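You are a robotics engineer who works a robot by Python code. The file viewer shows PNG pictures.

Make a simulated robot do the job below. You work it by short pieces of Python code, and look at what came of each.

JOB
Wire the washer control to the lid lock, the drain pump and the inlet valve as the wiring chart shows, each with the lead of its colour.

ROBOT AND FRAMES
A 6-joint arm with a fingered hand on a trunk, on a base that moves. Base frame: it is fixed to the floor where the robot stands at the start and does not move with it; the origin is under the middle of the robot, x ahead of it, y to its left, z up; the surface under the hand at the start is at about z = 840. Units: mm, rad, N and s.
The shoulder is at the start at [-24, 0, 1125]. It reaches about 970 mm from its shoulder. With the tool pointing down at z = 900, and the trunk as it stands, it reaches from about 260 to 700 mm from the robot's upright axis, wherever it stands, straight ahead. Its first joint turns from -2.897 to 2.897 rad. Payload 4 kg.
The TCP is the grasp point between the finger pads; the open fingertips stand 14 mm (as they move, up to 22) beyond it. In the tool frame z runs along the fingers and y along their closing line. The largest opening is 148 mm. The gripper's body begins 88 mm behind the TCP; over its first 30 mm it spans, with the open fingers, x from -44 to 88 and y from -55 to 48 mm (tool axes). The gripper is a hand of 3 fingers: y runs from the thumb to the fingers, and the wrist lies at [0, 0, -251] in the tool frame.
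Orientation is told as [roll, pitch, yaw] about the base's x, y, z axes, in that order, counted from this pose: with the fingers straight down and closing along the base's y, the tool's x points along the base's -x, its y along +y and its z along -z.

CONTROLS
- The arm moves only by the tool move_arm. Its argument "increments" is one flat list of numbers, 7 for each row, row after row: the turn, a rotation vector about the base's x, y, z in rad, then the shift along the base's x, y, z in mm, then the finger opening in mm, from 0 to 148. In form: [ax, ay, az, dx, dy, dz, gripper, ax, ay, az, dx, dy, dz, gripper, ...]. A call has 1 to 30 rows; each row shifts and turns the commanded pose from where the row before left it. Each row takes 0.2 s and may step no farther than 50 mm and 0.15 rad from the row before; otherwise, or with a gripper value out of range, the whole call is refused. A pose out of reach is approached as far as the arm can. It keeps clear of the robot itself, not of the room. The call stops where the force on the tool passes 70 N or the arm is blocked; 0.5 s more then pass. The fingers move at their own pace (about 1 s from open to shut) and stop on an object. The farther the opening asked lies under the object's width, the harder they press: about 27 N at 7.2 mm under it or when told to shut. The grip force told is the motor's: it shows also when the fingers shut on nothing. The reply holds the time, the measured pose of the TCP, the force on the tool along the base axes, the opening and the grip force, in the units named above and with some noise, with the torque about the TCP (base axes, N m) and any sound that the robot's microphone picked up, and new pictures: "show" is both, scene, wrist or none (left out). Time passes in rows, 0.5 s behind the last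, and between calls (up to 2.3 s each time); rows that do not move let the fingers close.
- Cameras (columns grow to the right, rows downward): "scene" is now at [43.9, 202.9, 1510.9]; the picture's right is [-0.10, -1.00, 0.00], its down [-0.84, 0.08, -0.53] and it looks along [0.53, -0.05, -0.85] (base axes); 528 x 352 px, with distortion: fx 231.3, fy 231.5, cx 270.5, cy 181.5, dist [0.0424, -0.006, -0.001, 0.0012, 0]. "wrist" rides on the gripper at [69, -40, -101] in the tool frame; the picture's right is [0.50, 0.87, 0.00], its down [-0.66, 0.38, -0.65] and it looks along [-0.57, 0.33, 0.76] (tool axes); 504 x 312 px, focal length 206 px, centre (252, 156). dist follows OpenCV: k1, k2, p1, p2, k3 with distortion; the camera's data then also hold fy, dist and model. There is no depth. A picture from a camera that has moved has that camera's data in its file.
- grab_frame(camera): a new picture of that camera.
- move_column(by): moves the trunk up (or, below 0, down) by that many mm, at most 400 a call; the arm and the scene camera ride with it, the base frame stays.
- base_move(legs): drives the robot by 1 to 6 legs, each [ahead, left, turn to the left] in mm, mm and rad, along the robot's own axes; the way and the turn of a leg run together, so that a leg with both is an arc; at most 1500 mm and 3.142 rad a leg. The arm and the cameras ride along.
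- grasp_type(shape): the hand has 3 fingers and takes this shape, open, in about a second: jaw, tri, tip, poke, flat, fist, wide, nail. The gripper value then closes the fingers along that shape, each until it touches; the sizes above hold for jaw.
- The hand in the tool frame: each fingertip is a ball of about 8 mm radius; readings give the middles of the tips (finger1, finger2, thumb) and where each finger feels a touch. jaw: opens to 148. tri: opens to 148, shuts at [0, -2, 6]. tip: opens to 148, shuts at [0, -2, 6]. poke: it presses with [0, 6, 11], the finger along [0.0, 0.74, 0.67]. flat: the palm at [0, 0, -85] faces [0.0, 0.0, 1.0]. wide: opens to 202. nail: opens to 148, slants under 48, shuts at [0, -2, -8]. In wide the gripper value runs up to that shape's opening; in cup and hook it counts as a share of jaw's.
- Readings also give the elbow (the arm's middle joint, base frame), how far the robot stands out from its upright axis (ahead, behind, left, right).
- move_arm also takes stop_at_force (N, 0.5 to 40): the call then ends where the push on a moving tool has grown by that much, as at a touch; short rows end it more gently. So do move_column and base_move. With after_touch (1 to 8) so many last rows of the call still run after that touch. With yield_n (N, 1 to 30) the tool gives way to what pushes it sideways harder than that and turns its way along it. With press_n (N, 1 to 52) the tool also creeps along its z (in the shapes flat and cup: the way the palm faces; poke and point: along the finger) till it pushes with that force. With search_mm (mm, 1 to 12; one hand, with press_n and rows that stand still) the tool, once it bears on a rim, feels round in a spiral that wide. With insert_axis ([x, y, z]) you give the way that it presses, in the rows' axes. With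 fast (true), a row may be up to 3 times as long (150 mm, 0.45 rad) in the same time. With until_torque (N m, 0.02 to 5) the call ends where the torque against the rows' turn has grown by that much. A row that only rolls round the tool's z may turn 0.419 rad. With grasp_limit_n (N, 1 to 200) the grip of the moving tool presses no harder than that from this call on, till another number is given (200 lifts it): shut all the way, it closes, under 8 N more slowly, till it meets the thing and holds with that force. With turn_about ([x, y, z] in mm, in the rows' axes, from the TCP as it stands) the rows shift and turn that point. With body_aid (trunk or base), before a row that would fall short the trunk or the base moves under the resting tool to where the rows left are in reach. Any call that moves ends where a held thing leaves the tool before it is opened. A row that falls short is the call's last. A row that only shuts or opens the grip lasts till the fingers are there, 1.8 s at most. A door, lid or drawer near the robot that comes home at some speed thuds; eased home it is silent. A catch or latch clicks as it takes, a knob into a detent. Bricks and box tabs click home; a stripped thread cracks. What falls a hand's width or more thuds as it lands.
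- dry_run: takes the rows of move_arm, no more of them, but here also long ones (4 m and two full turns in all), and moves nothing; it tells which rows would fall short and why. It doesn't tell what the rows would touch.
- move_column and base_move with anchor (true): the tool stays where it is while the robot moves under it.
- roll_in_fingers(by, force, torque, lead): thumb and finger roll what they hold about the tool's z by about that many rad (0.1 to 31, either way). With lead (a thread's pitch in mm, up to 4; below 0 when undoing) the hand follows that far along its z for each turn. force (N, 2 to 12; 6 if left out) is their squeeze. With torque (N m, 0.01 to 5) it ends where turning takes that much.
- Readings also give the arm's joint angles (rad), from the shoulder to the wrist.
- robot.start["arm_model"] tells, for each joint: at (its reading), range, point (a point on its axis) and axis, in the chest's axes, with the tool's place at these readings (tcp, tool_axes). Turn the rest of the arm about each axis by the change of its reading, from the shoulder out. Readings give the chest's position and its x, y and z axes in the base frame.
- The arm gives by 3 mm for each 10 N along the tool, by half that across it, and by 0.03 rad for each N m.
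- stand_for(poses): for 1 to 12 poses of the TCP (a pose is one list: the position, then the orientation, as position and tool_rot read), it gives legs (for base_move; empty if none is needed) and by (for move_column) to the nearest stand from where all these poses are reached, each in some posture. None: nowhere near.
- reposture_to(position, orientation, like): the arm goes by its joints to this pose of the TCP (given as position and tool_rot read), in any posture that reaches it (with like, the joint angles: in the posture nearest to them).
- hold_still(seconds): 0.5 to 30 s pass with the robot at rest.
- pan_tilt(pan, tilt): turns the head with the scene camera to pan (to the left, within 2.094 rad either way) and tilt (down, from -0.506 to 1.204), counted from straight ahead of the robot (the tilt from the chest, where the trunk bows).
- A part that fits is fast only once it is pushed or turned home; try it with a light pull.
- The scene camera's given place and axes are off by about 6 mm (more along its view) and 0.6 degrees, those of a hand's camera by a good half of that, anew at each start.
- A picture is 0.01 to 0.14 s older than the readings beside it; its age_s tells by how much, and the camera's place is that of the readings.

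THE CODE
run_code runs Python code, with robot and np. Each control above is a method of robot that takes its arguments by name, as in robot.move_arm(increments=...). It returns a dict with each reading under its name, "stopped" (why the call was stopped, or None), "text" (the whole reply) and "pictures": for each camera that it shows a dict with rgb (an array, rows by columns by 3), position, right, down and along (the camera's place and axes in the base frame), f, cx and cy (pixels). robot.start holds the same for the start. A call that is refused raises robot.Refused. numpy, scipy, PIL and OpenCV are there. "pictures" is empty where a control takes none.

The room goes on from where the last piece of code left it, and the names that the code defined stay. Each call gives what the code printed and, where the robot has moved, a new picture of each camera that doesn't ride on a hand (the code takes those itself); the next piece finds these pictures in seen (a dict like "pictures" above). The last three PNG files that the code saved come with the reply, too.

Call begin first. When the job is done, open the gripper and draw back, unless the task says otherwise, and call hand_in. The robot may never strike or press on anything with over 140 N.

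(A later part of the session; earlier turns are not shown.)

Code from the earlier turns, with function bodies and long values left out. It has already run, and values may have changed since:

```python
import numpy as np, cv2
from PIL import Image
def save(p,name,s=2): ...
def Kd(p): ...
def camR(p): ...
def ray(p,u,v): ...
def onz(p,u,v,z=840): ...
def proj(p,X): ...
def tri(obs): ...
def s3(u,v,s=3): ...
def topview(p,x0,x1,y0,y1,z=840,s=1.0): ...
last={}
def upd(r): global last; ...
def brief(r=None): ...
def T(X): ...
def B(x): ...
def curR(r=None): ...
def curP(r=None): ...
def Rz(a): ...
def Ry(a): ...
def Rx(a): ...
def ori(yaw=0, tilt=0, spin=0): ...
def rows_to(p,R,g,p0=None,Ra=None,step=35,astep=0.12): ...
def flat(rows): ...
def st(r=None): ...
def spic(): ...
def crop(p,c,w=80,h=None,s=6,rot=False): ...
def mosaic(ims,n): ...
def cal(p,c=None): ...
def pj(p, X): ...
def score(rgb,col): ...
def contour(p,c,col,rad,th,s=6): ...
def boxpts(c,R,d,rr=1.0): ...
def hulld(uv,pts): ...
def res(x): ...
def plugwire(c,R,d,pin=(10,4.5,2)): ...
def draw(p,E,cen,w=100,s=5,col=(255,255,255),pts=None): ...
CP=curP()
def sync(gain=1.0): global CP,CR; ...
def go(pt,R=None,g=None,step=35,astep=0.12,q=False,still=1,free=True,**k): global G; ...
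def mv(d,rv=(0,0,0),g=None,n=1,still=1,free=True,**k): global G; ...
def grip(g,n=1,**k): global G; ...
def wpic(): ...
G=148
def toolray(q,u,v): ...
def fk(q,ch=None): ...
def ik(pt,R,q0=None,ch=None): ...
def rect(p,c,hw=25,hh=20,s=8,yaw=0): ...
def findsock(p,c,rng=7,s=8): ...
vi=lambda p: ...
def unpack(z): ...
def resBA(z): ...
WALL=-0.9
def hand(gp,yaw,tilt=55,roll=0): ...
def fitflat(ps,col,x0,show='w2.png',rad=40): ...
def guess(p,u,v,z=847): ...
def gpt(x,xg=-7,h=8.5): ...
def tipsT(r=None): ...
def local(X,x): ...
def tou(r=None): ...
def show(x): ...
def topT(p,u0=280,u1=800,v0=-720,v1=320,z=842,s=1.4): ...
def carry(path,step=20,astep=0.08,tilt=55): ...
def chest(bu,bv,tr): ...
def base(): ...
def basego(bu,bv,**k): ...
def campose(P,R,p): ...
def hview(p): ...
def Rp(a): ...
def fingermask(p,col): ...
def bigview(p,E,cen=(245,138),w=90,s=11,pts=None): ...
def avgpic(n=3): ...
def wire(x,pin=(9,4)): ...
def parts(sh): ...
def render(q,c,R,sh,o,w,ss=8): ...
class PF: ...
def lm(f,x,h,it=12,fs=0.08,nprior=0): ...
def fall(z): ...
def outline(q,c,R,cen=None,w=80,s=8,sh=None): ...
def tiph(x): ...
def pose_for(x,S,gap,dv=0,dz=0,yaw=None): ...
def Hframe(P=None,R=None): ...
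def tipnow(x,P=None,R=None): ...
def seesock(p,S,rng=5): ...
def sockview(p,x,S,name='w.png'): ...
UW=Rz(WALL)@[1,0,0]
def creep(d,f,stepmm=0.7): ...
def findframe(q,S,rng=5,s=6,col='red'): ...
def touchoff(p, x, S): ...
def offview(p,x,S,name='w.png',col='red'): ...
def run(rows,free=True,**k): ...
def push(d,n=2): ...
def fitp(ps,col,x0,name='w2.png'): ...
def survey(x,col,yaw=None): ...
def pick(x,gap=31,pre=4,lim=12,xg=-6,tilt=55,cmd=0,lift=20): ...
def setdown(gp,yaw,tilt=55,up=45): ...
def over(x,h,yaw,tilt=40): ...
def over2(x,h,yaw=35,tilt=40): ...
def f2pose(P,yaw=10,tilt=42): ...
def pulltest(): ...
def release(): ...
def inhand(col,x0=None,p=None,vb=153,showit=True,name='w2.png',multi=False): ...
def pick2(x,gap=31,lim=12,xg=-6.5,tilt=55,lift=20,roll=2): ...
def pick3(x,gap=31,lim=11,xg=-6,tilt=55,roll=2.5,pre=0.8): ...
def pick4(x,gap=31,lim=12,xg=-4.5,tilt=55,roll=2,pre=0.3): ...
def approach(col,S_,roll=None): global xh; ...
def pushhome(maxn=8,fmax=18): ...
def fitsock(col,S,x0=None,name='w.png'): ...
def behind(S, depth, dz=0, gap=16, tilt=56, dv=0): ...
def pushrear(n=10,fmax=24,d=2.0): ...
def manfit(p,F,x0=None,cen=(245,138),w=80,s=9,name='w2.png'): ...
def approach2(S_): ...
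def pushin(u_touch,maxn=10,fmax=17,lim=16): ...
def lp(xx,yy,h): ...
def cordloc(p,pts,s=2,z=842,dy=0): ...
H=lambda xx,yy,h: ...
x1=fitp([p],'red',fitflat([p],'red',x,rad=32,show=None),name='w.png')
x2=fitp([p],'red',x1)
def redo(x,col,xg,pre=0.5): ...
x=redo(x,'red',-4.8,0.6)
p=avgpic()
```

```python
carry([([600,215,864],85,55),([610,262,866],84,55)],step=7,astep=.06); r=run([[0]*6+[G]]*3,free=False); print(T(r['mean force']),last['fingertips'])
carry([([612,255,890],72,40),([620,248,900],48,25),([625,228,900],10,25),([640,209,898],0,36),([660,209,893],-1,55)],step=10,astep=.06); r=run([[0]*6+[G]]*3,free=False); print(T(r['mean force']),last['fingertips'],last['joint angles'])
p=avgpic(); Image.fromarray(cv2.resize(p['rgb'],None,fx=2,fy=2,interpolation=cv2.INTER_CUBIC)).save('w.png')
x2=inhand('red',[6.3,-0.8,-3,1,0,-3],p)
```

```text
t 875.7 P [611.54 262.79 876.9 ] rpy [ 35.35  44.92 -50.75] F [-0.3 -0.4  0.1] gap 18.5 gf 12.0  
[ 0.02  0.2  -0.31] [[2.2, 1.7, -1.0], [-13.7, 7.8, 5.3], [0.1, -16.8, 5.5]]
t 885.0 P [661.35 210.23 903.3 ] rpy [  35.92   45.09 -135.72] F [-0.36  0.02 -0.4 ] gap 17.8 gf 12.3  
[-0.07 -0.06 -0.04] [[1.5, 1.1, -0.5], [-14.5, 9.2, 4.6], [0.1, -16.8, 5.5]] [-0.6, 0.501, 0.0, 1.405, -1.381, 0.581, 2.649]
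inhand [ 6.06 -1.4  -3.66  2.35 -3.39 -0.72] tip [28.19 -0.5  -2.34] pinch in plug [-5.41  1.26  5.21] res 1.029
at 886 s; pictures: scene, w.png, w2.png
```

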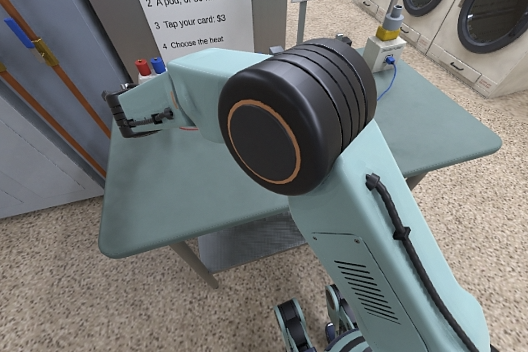

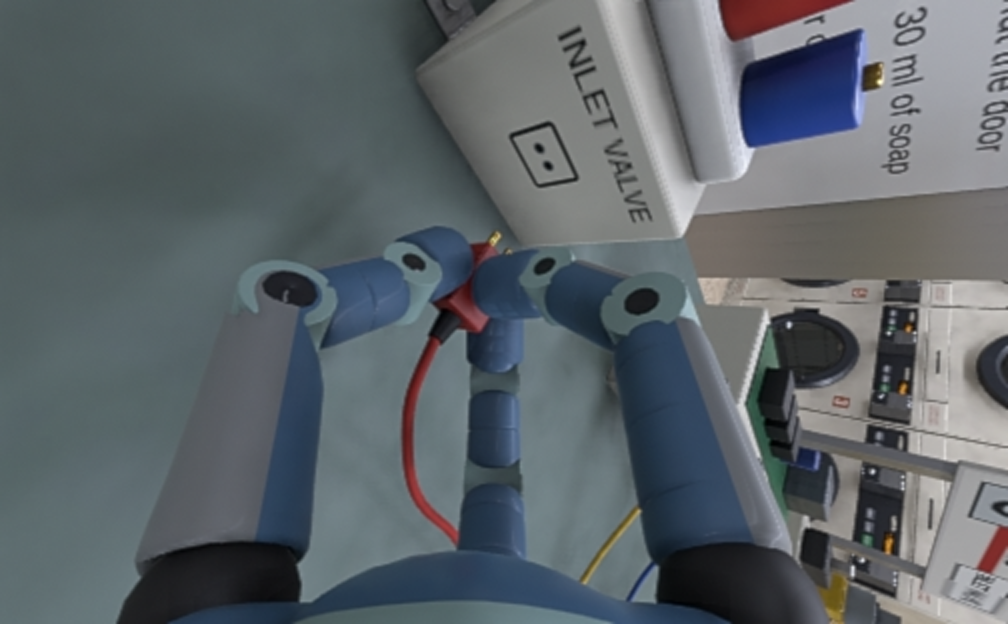

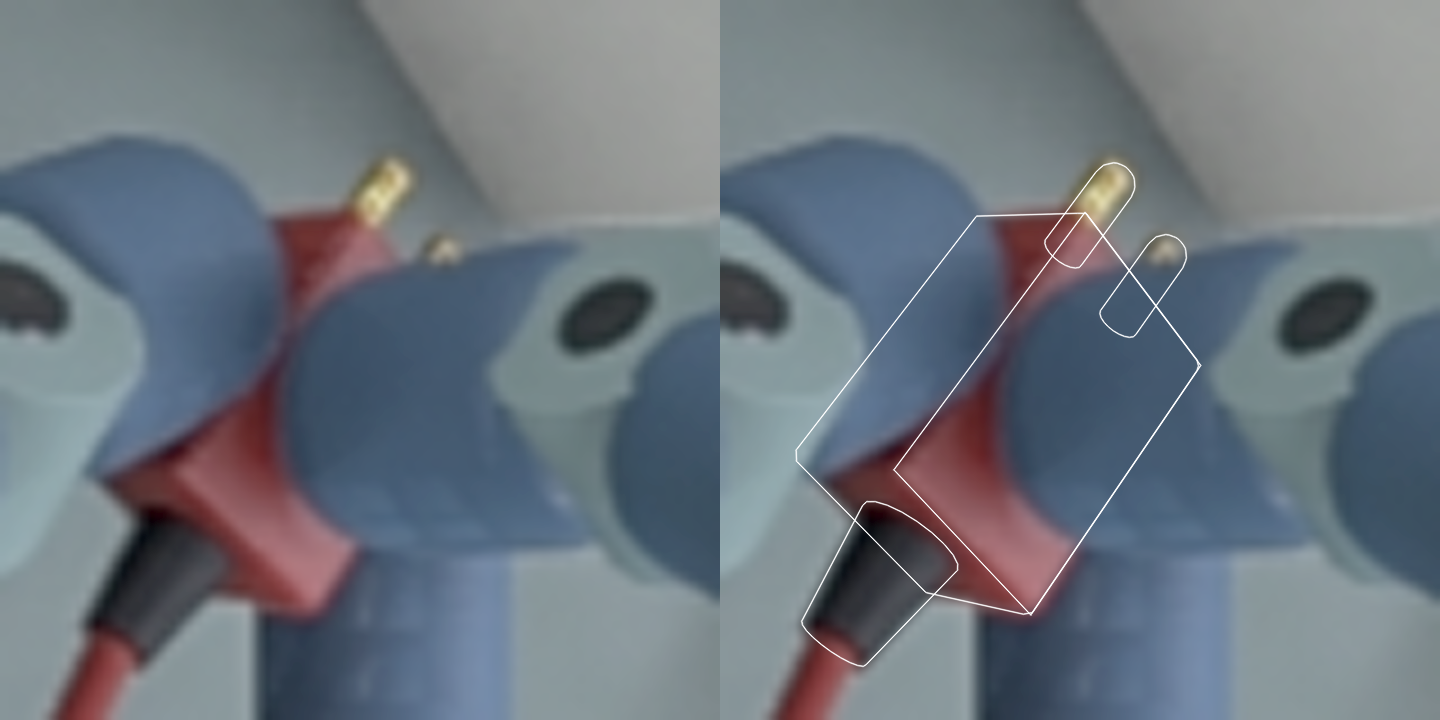

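```python
xm=manfit(p,dict(pl=(396,179),pr=(445,254),flt=(358,214),rrt=(313,612),rlt=(178,466),rel=(113,642)))
xh=(xm+x2)/2
for u in (729,732,735,738): seesock(p,np.array([u,212,885.]),12)
```

```text
manual [ 5.76 -0.94 -3.01  2.42 -3.22 -1.76] tip [27.9  -0.01 -1.77] res 0.58 sd [0.4  0.42 0.63 0.64 0.88 1.4 ]
socket seen [729.   216.   889.75] 0.98
socket seen [732.   214.5  887.12] 0.98
socket seen [735.  213.  884.5] 0.98
socket seen [738.  211.5 882. ] 0.97
at 886 s; pictures: w2.png
```

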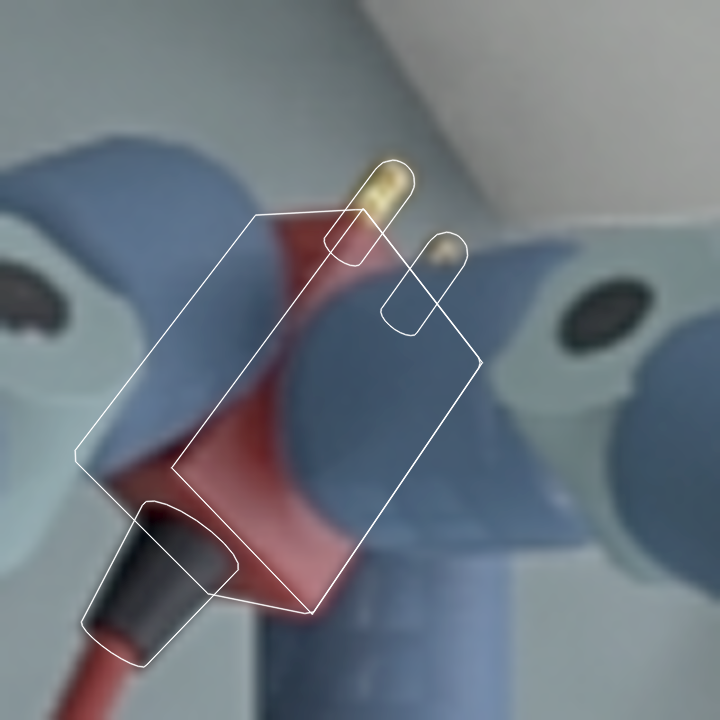

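```python
S_=np.array([735.,213,884.5])
go(*pose_for(xh,S_,14,dz=-5),step=6,astep=.03,q=True,still=2); p=avgpic(); S_=seesock(p,S_,4)
go(*pose_for(xh,S_,6,dz=-5),step=3,astep=.02,q=True,still=2); p=avgpic(); S_=seesock(p,S_,4)
creep(11,0.8,0.5)
p=avgpic(); off=offview(p,xh,S_); print(last['joint angles'], T(CP),T(p['tcp']))
q=hview(p); Image.fromarray(np.hstack([bigview(q,[],(245,138),80,9),outline(q,xh[:3],Rp(xh[3:]),(245,138),80,9)])).save('w2.png')
```

```text
socket seen [735.   213.25 885.12] 0.97
socket seen [735.   213.   883.12] 0.97
STOPPED stopped in row 15: the force on the tool changed by as much as was asked; the commanded pose now lies on the row's line, as far along as the tool got
tip [736.12 212.6  880.55] meas [736.12 212.6  880.55] F [-0.31 -0.24 -0.35] gf 12.3 gap 18.6 []
socket [735.   213.5  884.79] tip on face [735.   213.67 882.26] move by [ 0.   -0.17  2.53]
[-0.56, 0.648, 0.0, 1.11, -1.061, 0.621, 2.332] [709.77 214.12 895.  ] [709.77 214.12 895.  ]
at 893 s; pictures: scene, w.png, w2.png
```

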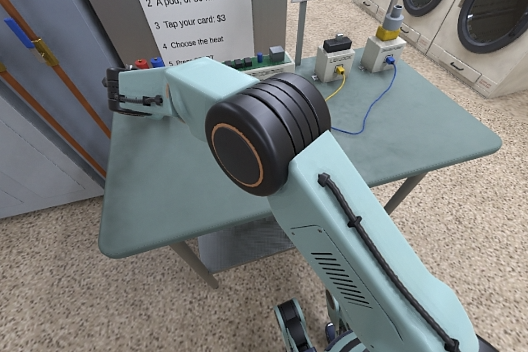

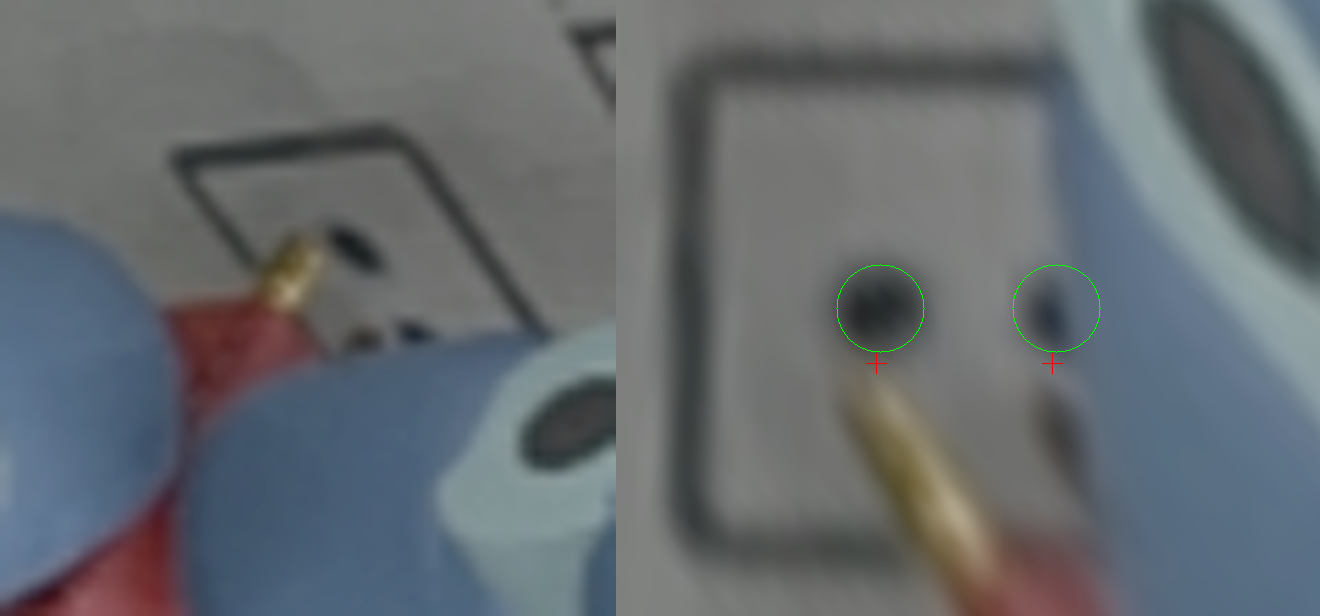

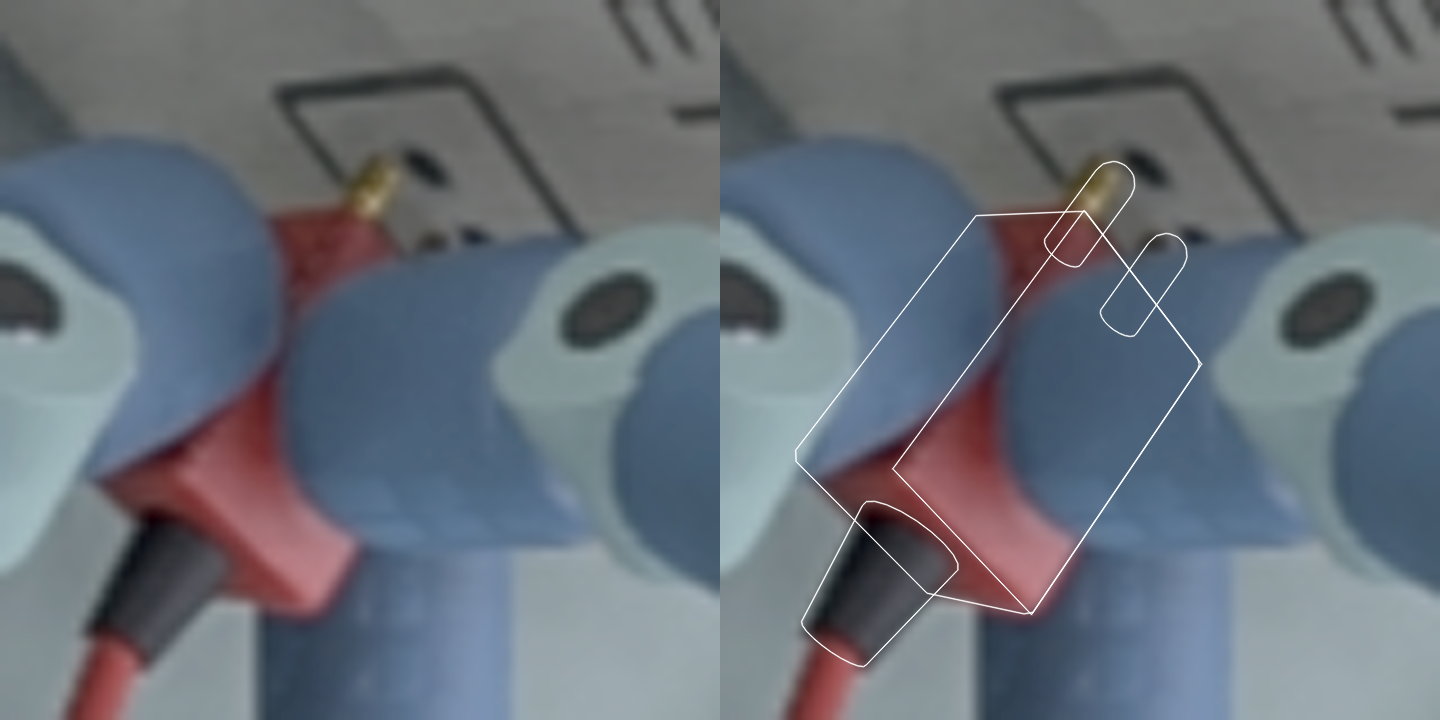

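```python
xh=manfit(p,dict(pl=(383,175),pr=(432,251),flt=(347,211),rrt=(312,614),rlt=(177,465),rel=(113,645)),x0=xh)
off=offview(p,xh,S_)
for i in range(3):
    F=push(0.6,1); p=avgpic(); off=offview(p,xh,S_)
    if F[0]<-0.9: break
print(T(CP))
```

```text
manual [ 5.24 -0.35 -2.94  3.08 -1.45 -1.36] tip [27.39  0.84 -2.38] res 0.72 sd [0.4  0.42 0.64 0.64 0.85 1.38]
socket [735.   213.5  884.79] tip on face [735.   214.23 881.08] move by [ 0.   -0.73  3.71]
d 0.6 meas [735.46 213.66 880.29] F [-0.65 -0.28 -0.2 ] gf 12.0
socket [735.   214.   885.62] tip on face [735.   214.79 882.  ] move by [ 0.   -0.79  3.62]
d 0.6 meas [735.46 213.66 880.29] F [-0.52 -0.26 -0.29] gf 12.1
socket [735.   214.5  886.46] tip on face [735.   215.35 882.93] move by [ 0.   -0.85  3.53]
d 0.6 meas [735.47 213.02 879.29] F [-2.86 -0.77  0.1 ] gf 12.2
socket [735.   214.17 886.62] tip on face [735.   215.91 883.85] move by [ 0.   -1.74  2.78]
[711.57 214.09 895.  ]
at 895 s; pictures: scene, w2.png, w.png
```

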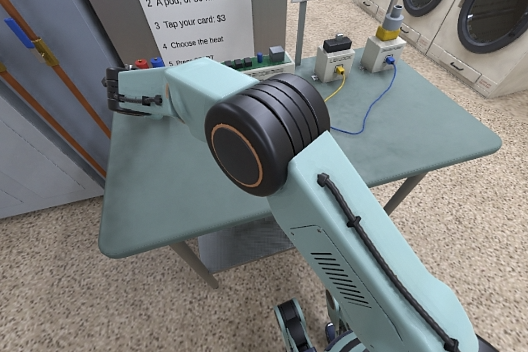

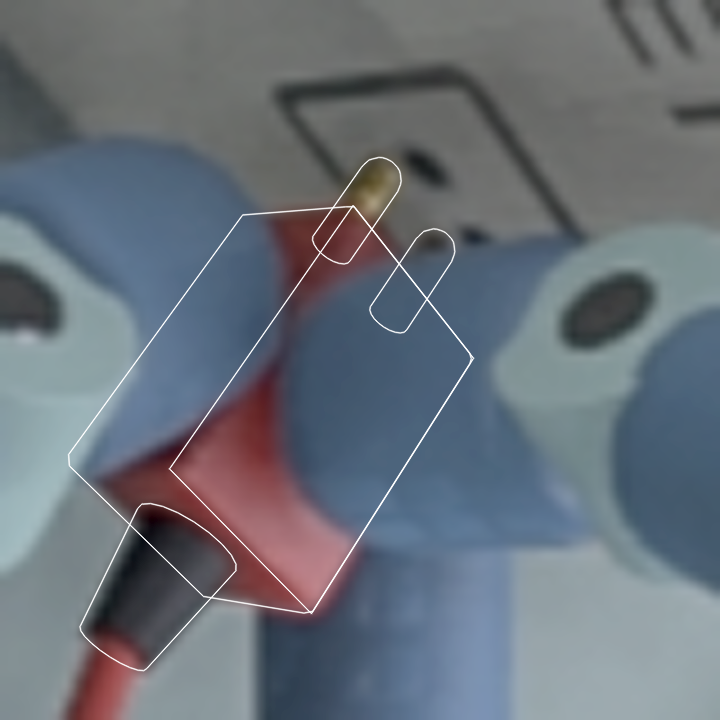

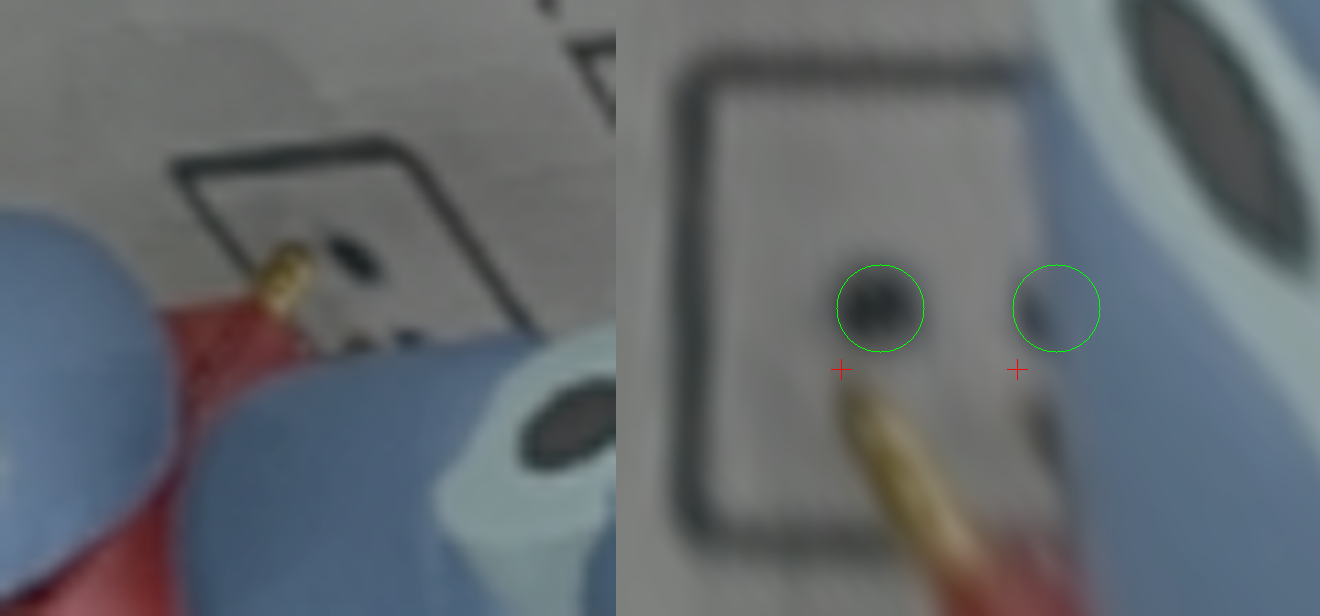

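```python
mv(-3.8*UW,n=2,still=1,free=False); mv([0,-0.8,3.7],n=3,still=2,free=False)
p=avgpic(); off=offview(p,xh,S_); print(T(CP),T(p['tcp']))
q=hview(p); Image.fromarray(np.hstack([bigview(q,[],(245,138),80,9),outline(q,xh[:3],Rp(xh[3:]),(245,138),80,9)])).save('w2.png')
```

```text
socket [735.   213.17 886.29] tip on face [735.   211.56 881.71] move by [0.   1.61 4.58]
[707.77 213.35 898.7 ] [705.71 214.08 896.4 ]
at 897 s; pictures: scene, w.png, w2.png
```

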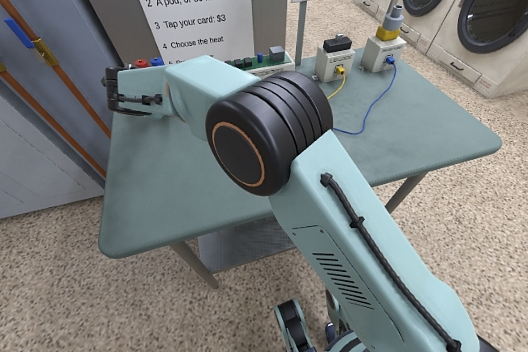

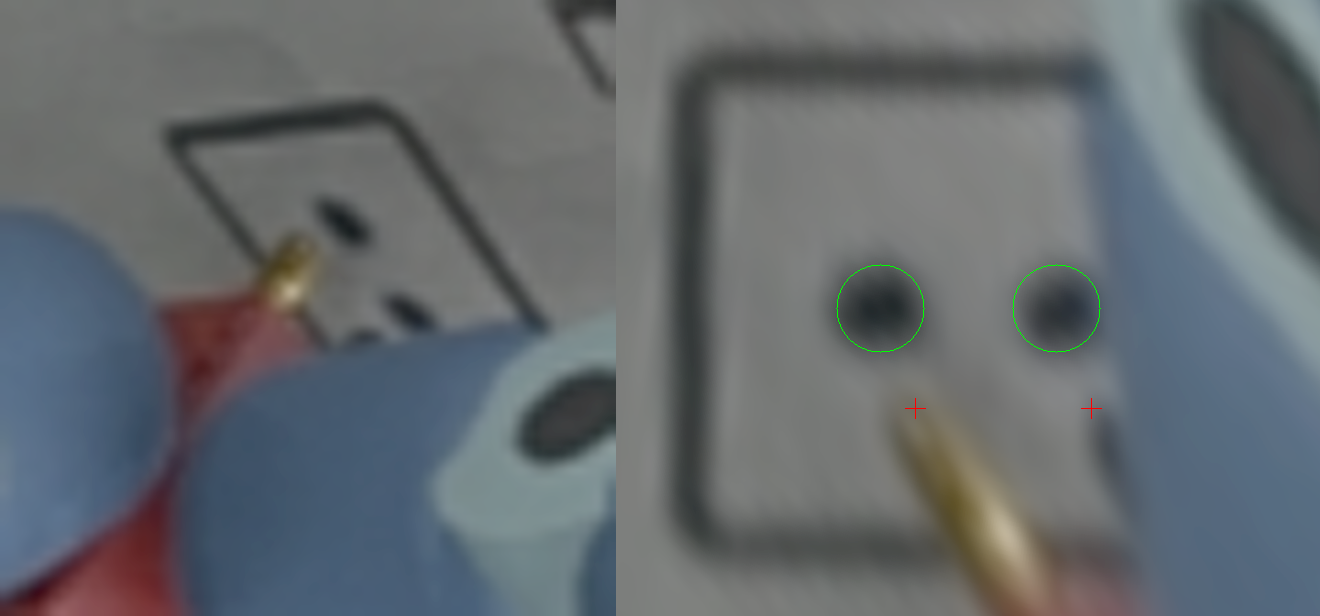

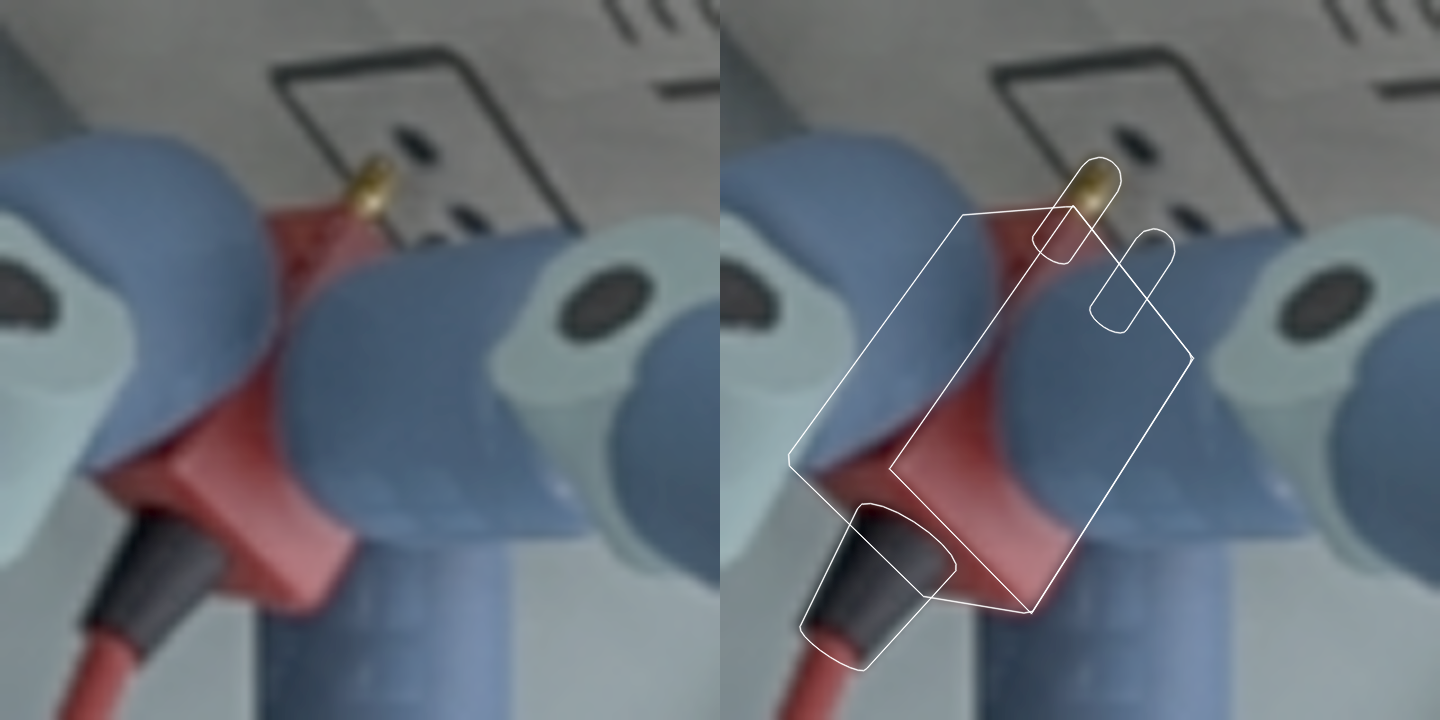

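```python
mv([0,0,0.4],still=1,free=False)
for i in range(5):
    F=push(1.0,2); p=avgpic(); off=offview(p,xh,S_)
    if F[0]<-0.6: break
print(T(CP))
```

```text
d 1.0 meas [733.88 213.73 882.59] F [ 0.17 -0.14 -0.09] gf 11.7
socket [735.   213.5  885.79] tip on face [735.   212.49 883.65] move by [0.   1.01 2.15]
d 1.0 meas [734.07 213.82 884.07] F [-0.38 -0.3  -0.3 ] gf 12.2
socket [735.   212.83 885.46] tip on face [735.   213.43 885.18] move by [ 0.   -0.59  0.28]
d 1.0 meas [735.85 213.6  883.31] F [-1.31  0.01  0.12] gf 12.2
socket [735.   213.33 885.62] tip on face [735.   214.36 886.72] move by [ 0.   -1.03 -1.09]
[710.77 213.31 899.1 ]
at 902 s; pictures: scene, w.png
```

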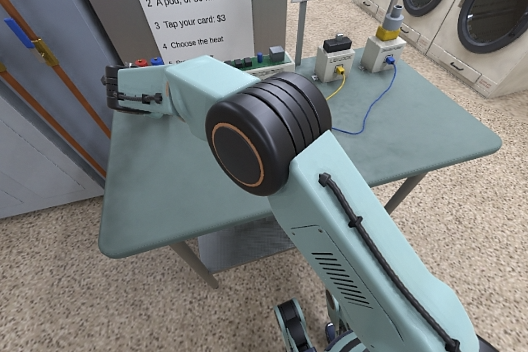

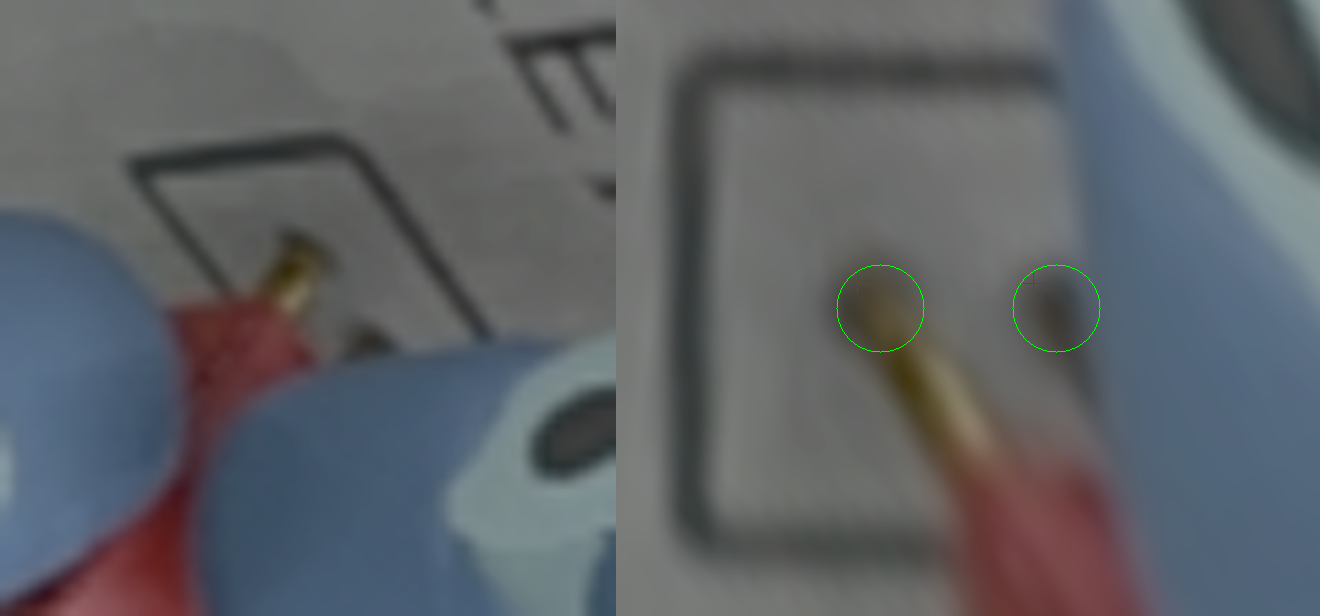

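```python
ims=[]
for i in range(2):
    F=push(1.2,2); p=avgpic(); off=offview(p,xh,S_); ims.append(np.array(Image.open('w.png')))
Image.fromarray(np.vstack(ims)).save('w.png'); print(T(CP),last['fingertips'])
```

```text
d 1.2 meas [737.07 213.54 883.01] F [-2.24 -0.41  0.53] gf 12.3
socket [735.   213.67 886.46] tip on face [735.   215.48 888.56] move by [ 0.   -1.81 -2.1 ]
d 1.2 meas [737.42 214.66 883.21] F [-3.08 -0.47  0.31] gf 12.1
socket [735.   213.5  886.62] tip on face [735.   216.6  890.41] move by [ 0.   -3.1  -3.78]
[713.17 213.27 899.1 ] [[1.5, 1.1, -1.7], [-13.4, 8.6, 4.8], [-0.1, -16.6, 4.6]]
at 904 s; pictures: scene, w.png
```

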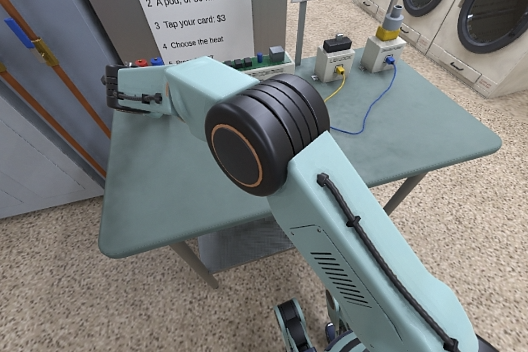

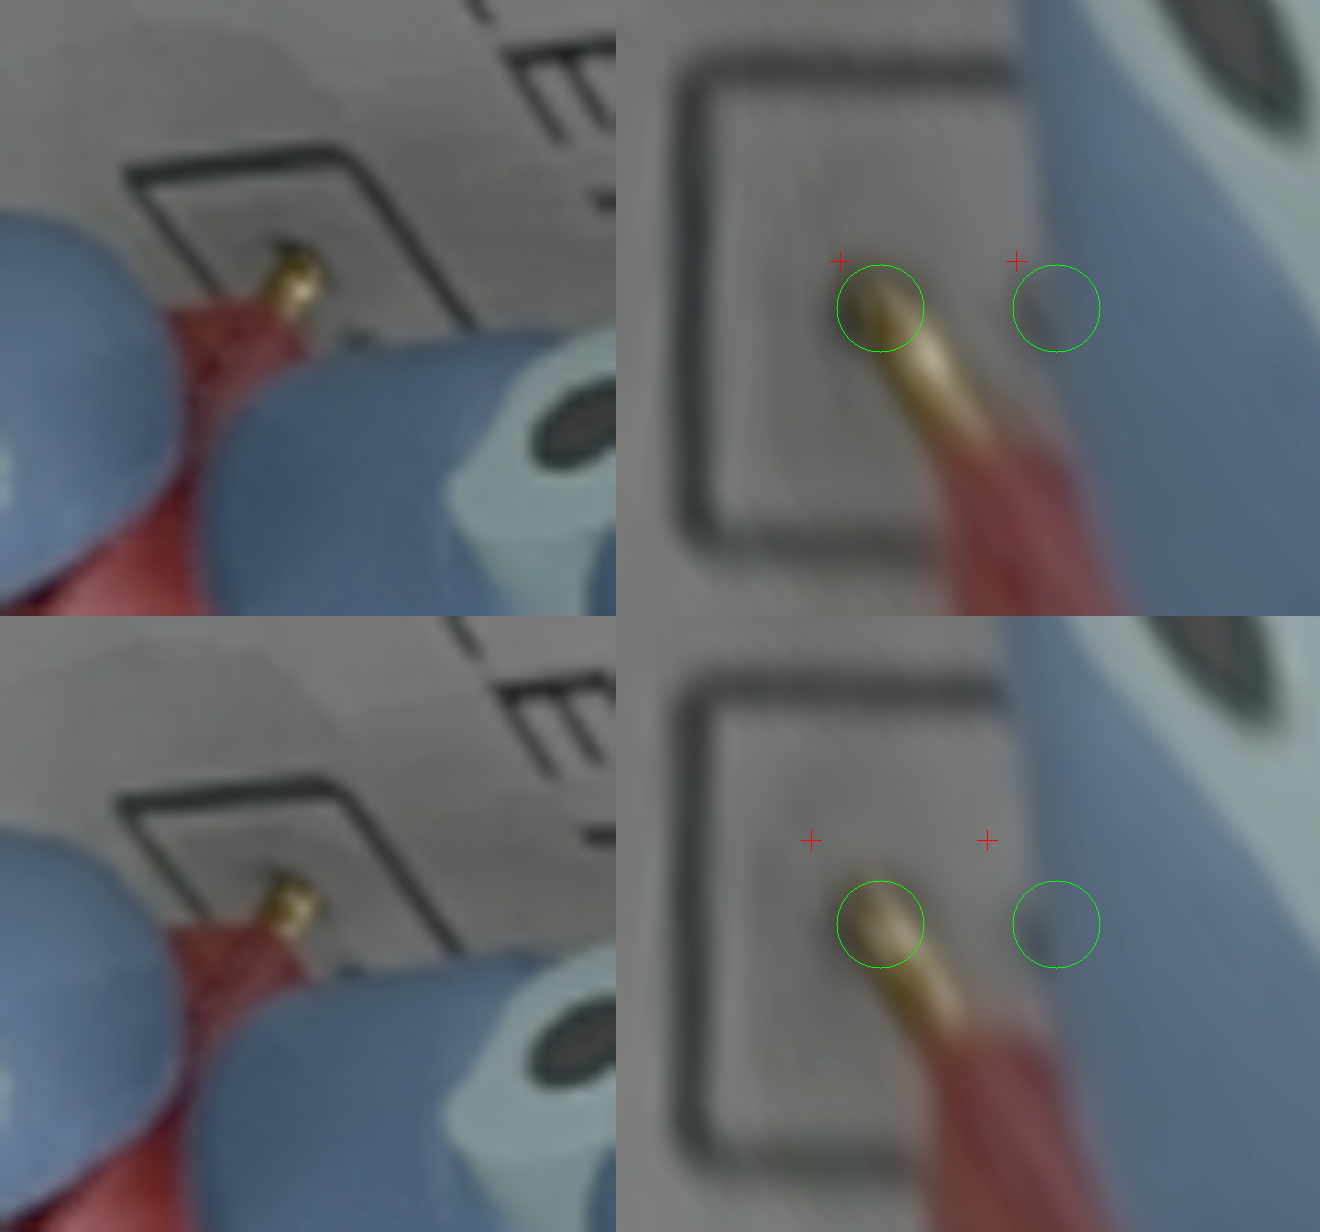

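```python
ims=[]
for i in range(8):
    F=push(1.7,2); hd='heard' in last; p=wpic(); ims.append(bigview(hview(p),[],(245,138),80,5)); print(last['fingertips'])
    if hd or -F[0]>12: break
    c=np.array([0,F[1],F[2]]); c[np.abs(c)<1]=0
    if c.any(): mv(np.clip(c/4,-.6,.6),still=0,free=False)
while len(ims)%4: ims.append(ims[-1]*0)
Image.fromarray(np.vstack([np.hstack(ims[i:i+4]) for i in range(0,len(ims),4)])).save('w.png')
```

```text
d 1.7 meas [738.8  214.46 883.42] F [-5.44  0.22  0.73] gf 11.6
[[1.5, 1.1, -1.7], [-13.4, 8.6, 4.8], [-0.1, -16.6, 4.6]]
d 1.7 meas [739.62 215.07 883.27] F [-6.59 -0.52  0.82] gf 12.4
[[1.5, 1.1, -1.7], [-13.4, 8.6, 4.8], [-0.1, -16.6, 4.6]]
d 1.7 meas [740.   213.93 884.59] F [-8.44  0.39  1.03] gf 12.2
[[1.5, 1.1, -1.7], [-13.4, 8.6, 4.8], [-0.1, -16.6, 4.6]]
d 1.7 meas [740.29 214.13 884.13] F [-9.97 -0.05  0.77] gf 12.2
[[3.4, 0.4, -1.2], [-13.4, 8.6, 4.8], [-0.1, -16.6, 4.6]]
d 1.7 meas [742.05 213.87 883.64] F [-12.06  -0.59   0.98] gf 11.8
[[2.2, 1.0, -0.9], [-13.4, 8.6, 4.8], [-0.1, -16.6, 4.6]]
at 910 s; pictures: scene, w.png
```

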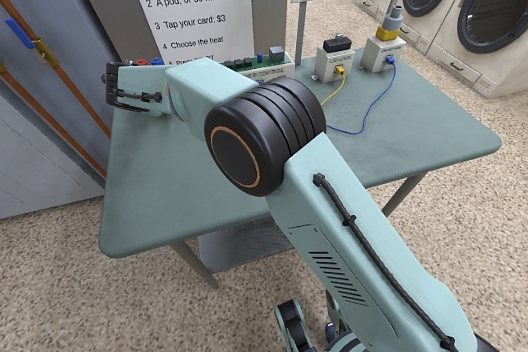

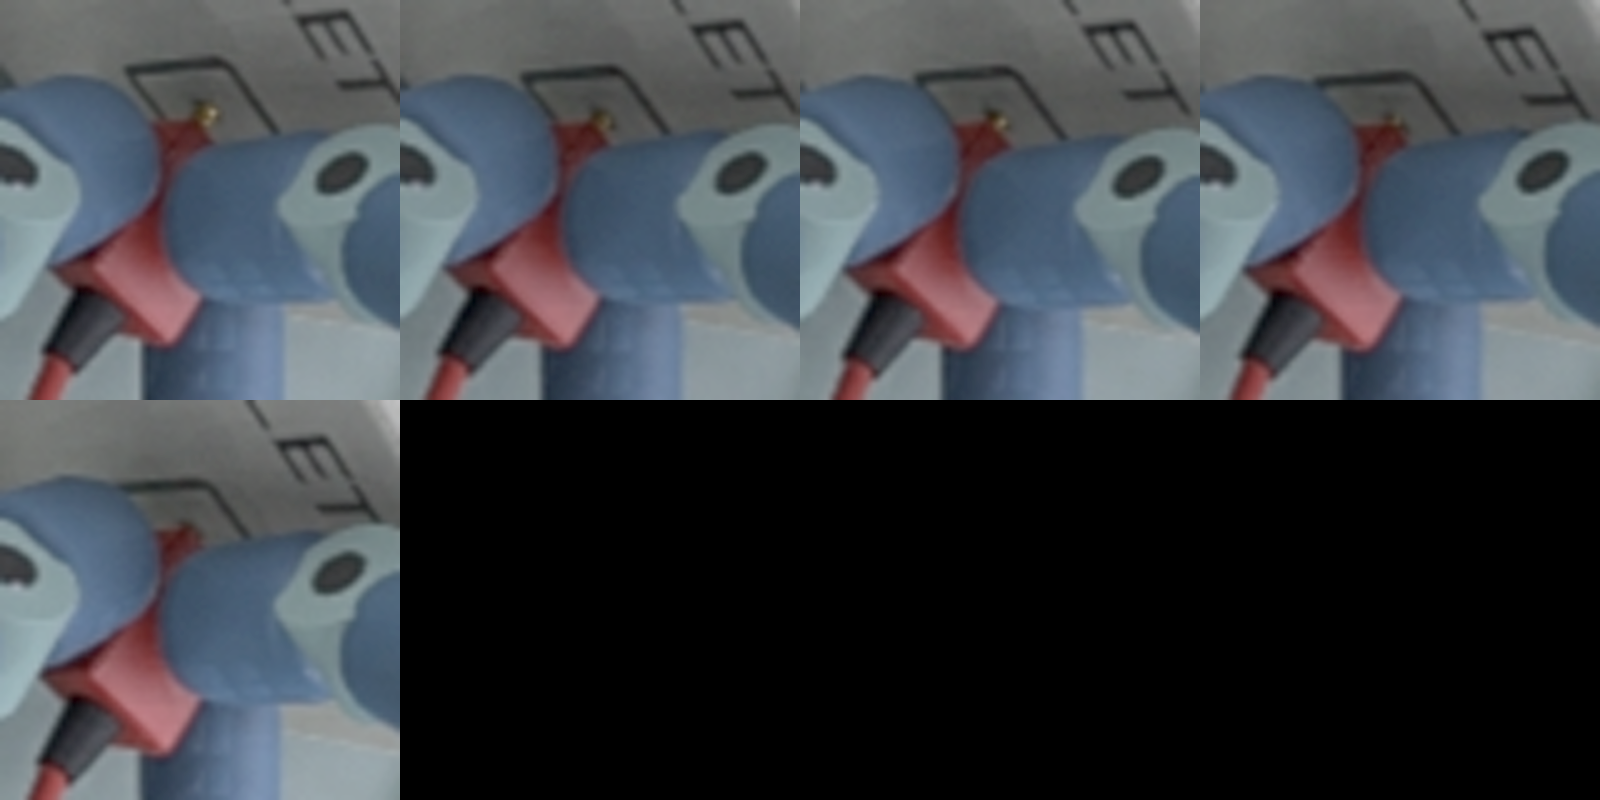

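```python
F=T(last.get('mean force',last['wrist_force']))
for i in range(6):
    if F[0]>-2.5: break
    F=push(np.clip(F[0]/2.3,-4,-0.7),2)
grip(24,1,grasp_limit_n=6); st()
mv(-10*UW,n=3,free=False,still=0); grip(33,1); sync(); st()
r_=fitsock('red',S_,[6,0,0,0,0,0])
```

```text
d -4.0 meas [741.25 214.04 883.77] F [-3.68  0.42  0.12] gf 11.6
d -1.6001098212073368 meas [740.73 212.86 883.62] F [-2.11  0.58 -0.27] gf 12.4
t 913.7 P [716.16 213.26 899.5 ] rpy [  31.05   43.26 -141.22] F [-0.54  0.28 -0.1 ] gap 23.3 gf 0.1  
t 915.6 P [705.65 214.5  897.7 ] rpy [  31.05   43.26 -141.22] F [-0.5 -0.5 -0.8] gap 32.9 gf 0.1  
socket [735.   214.33 883.62] depth,yaw,pitch,roll [ 5.18  3.11 -3.48  1.46 -0.32  0.24] centre [718.03 213.36 882.83]
at 916 s; pictures: scene, w.png
```

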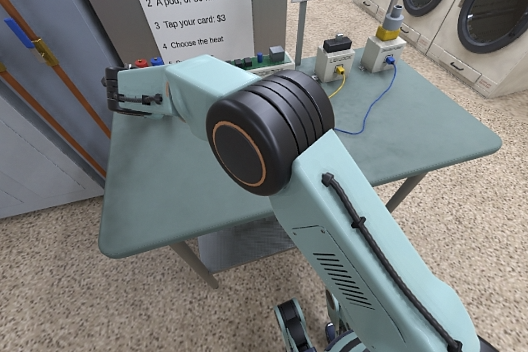

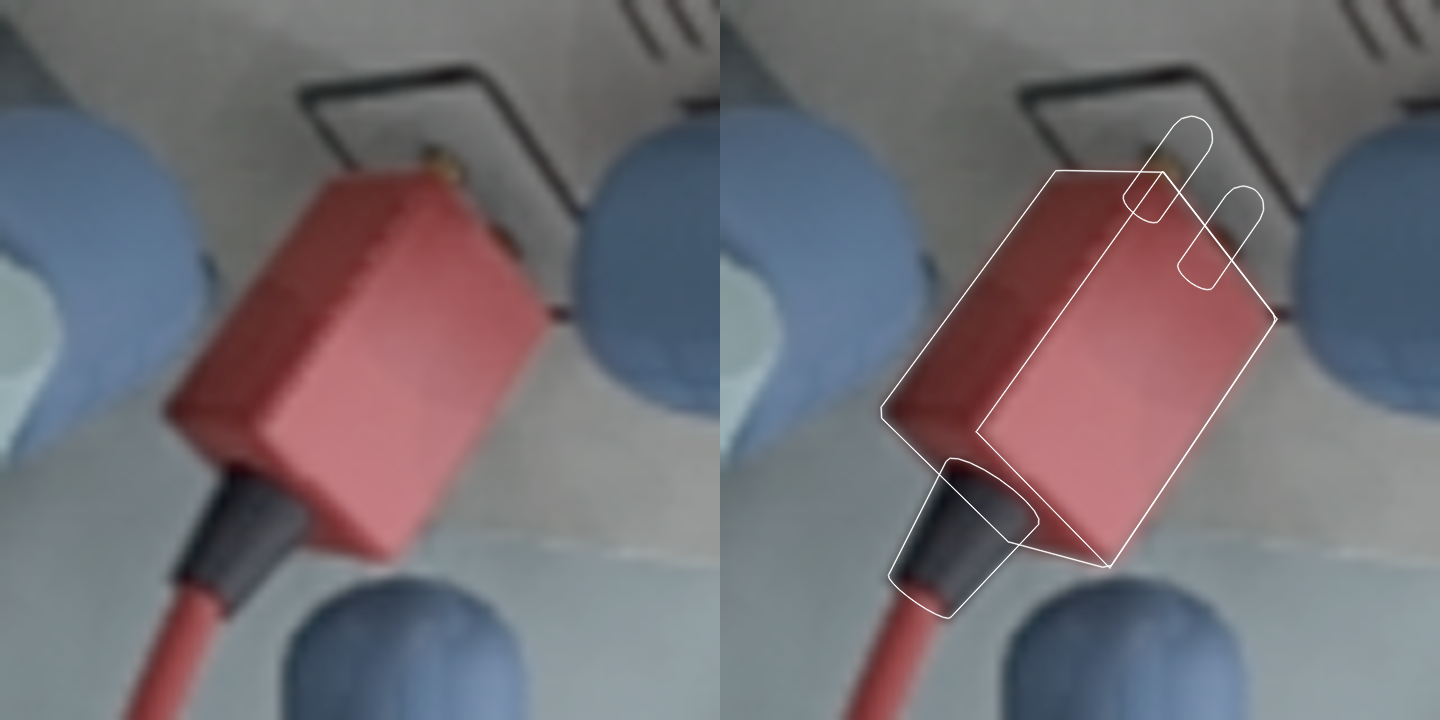

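```python
mv(-15*UW,n=3,free=False,still=0)
Sx=np.array([735.,214.0,884.0])
behind(Sx,5.2,dz=0,gap=12,tilt=58,dv=-1.3)
pa=wpic()
grip(9.5,2,grasp_limit_n=25); print(tipsT(),last['gripper_force'],last['finger_gap'],tou())
ok=pushrear(5,6,1.6)
pb=wpic()
Image.fromarray(np.hstack([crop(p,(245,140),110,s=5) for p in (pa,pb)])).save('w.png')
```

```text
tips [[703.17 215.1  901.42]
 [693.24 203.64 885.33]
 [694.07 226.72 884.5 ]] target [692.1  213.37 884.  ] None
[[704.37 215.57 901.21]
 [693.44 203.7  884.67]
 [693.59 225.99 885.21]] 0.1 8.5 [None, None, None]
tips [693.5 211.6 885. ] w 23.3 F [-0.31 -0.01 -0.08] gf 0.0 [None, None, None]
tips [694.5 212.7 884.4] w 23.3 F [ 0.2  -0.41  0.25] gf 0.0 [None, None, None]
tips [697.  213.  885.3] w 23.2 F [-1.4  -0.38 -0.05] gf 0.1 [None, None, [703.0, 221.8, 885.7]]
tips [696.9 212.1 883.8] w 22.5 F [-4.9   0.07 -0.31] gf 0.0 [None, [703.2, 202.6, 879.5], [702.8, 221.3, 883.8]]
tips [697.6 213.  883.2] w 22.9 F [-6.82 -0.07 -0.52] gf 0.0 [None, [703.9, 204.4, 879.3], [704.1, 222.6, 883.2]]
at 928 s; pictures: scene, w.png
```

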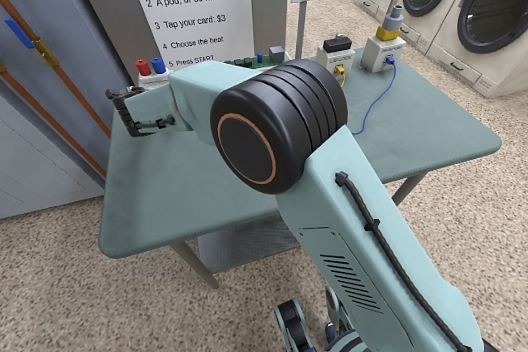

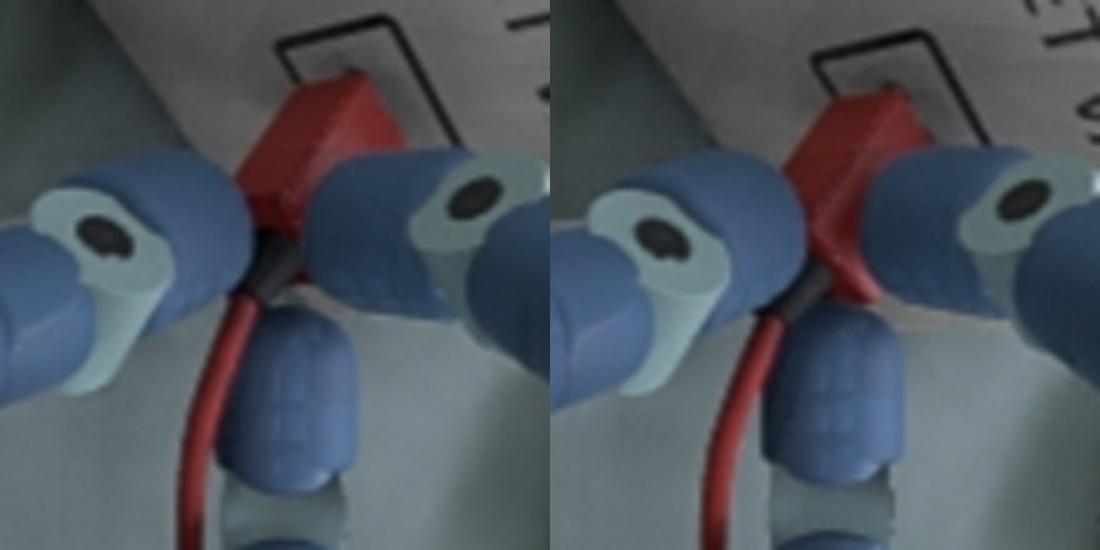

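```python
mv([0,0.3,1.0],still=0,free=False)
ok=pushrear(8,16,1.6)
pb=wpic()
Image.fromarray(np.hstack([crop(p,(245,140),110,s=5) for p in (pa,pb)])).save('w.png')
```

```text
tips [697.7 212.4 886.5] w 21.9 F [-10.14  -0.55  -0.63] gf 0.1 [None, [703.8, 204.7, 881.4], [704.9, 223.0, 886.3]]
tips [698.2 213.3 886.6] w 22.1 F [-9.17 -0.12 -0.7 ] gf 0.0 [None, [704.8, 205.4, 882.8], [705.1, 224.3, 886.2]]
EXTRA {'heard': 'snap'}
tips [701.1 212.7 886.2] w 22.1 F [-8.71  0.76 -0.14] gf 0.1 [None, [707.9, 205.2, 883.0], [707.3, 223.0, 885.9]]
at 933 s; pictures: scene, w.png
```

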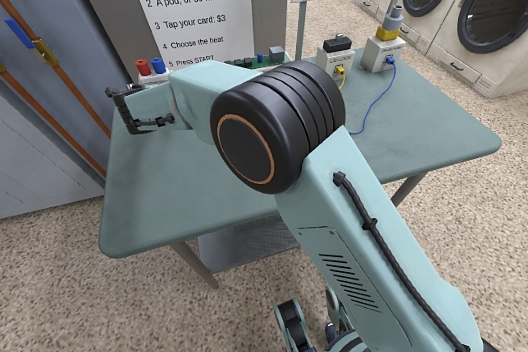

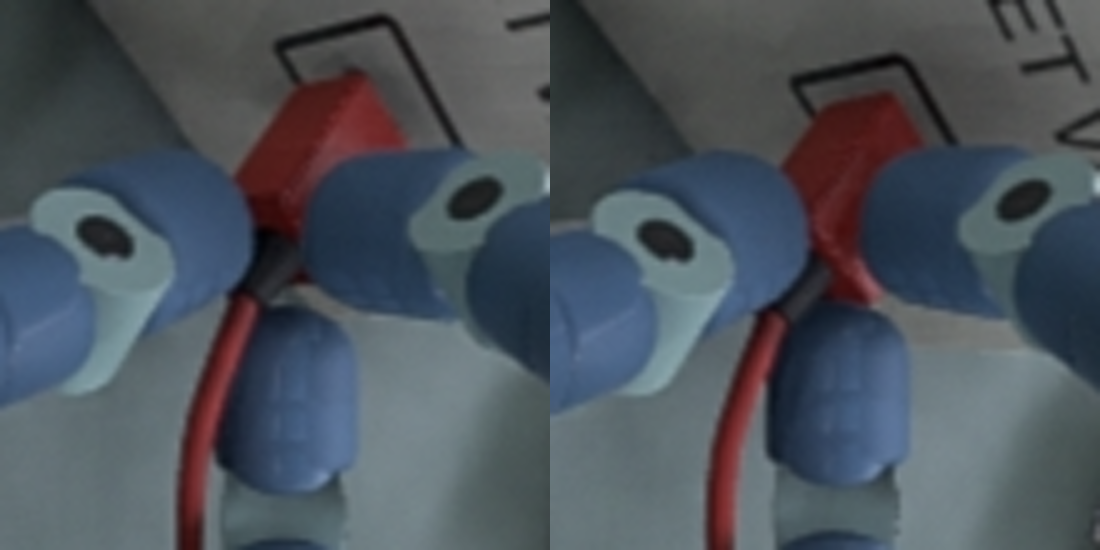

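```python
pushrear(2,11,1.2)
mv(-8*UW,n=3,free=False,still=0); grip(33,2,grasp_limit_n=6); st()
sync()
go(*hand(Sx+[-29,0,6],WALL,55),step=4,q=True,stop_at_force=2,still=2); st()
r_=fitsock('red',S_,[9,0,0,0,0,0])
p=wpic(); Image.fromarray(cv2.resize(p['rgb'],None,fx=2,fy=2,interpolation=cv2.INTER_CUBIC)).save('w2.png')
```

```text
tips [701.5 213.2 886. ] w 21.3 F [-10.16   0.14  -0.07] gf 0.1 [None, [707.0, 205.9, 882.5], [707.6, 223.1, 884.8]]
tips [702.7 213.9 885.6] w 21.3 F [-12.77  -0.42  -1.19] gf 0.0 [None, [707.9, 206.5, 881.8], [708.5, 223.8, 885.4]]
t 938.2 P [697.09 212.36 894.5 ] rpy [  38.85   47.27 -133.08] F [-0.06 -0.08 -0.2 ] gap 33.2 gf 0.0  
t 939.4 P [708.03 213.82 901.8 ] rpy [  35.52   45.61 -136.06] F [-0.07  0.56 -0.1 ] gap 33.2 gf 0.0  
socket [735.   213.33 884.46] depth,yaw,pitch,roll [ 9.97  1.98 -2.61  0.59 -0.28  0.05] centre [722.8  212.82 883.95]
at 939 s; pictures: scene, w.png, w2.png
```

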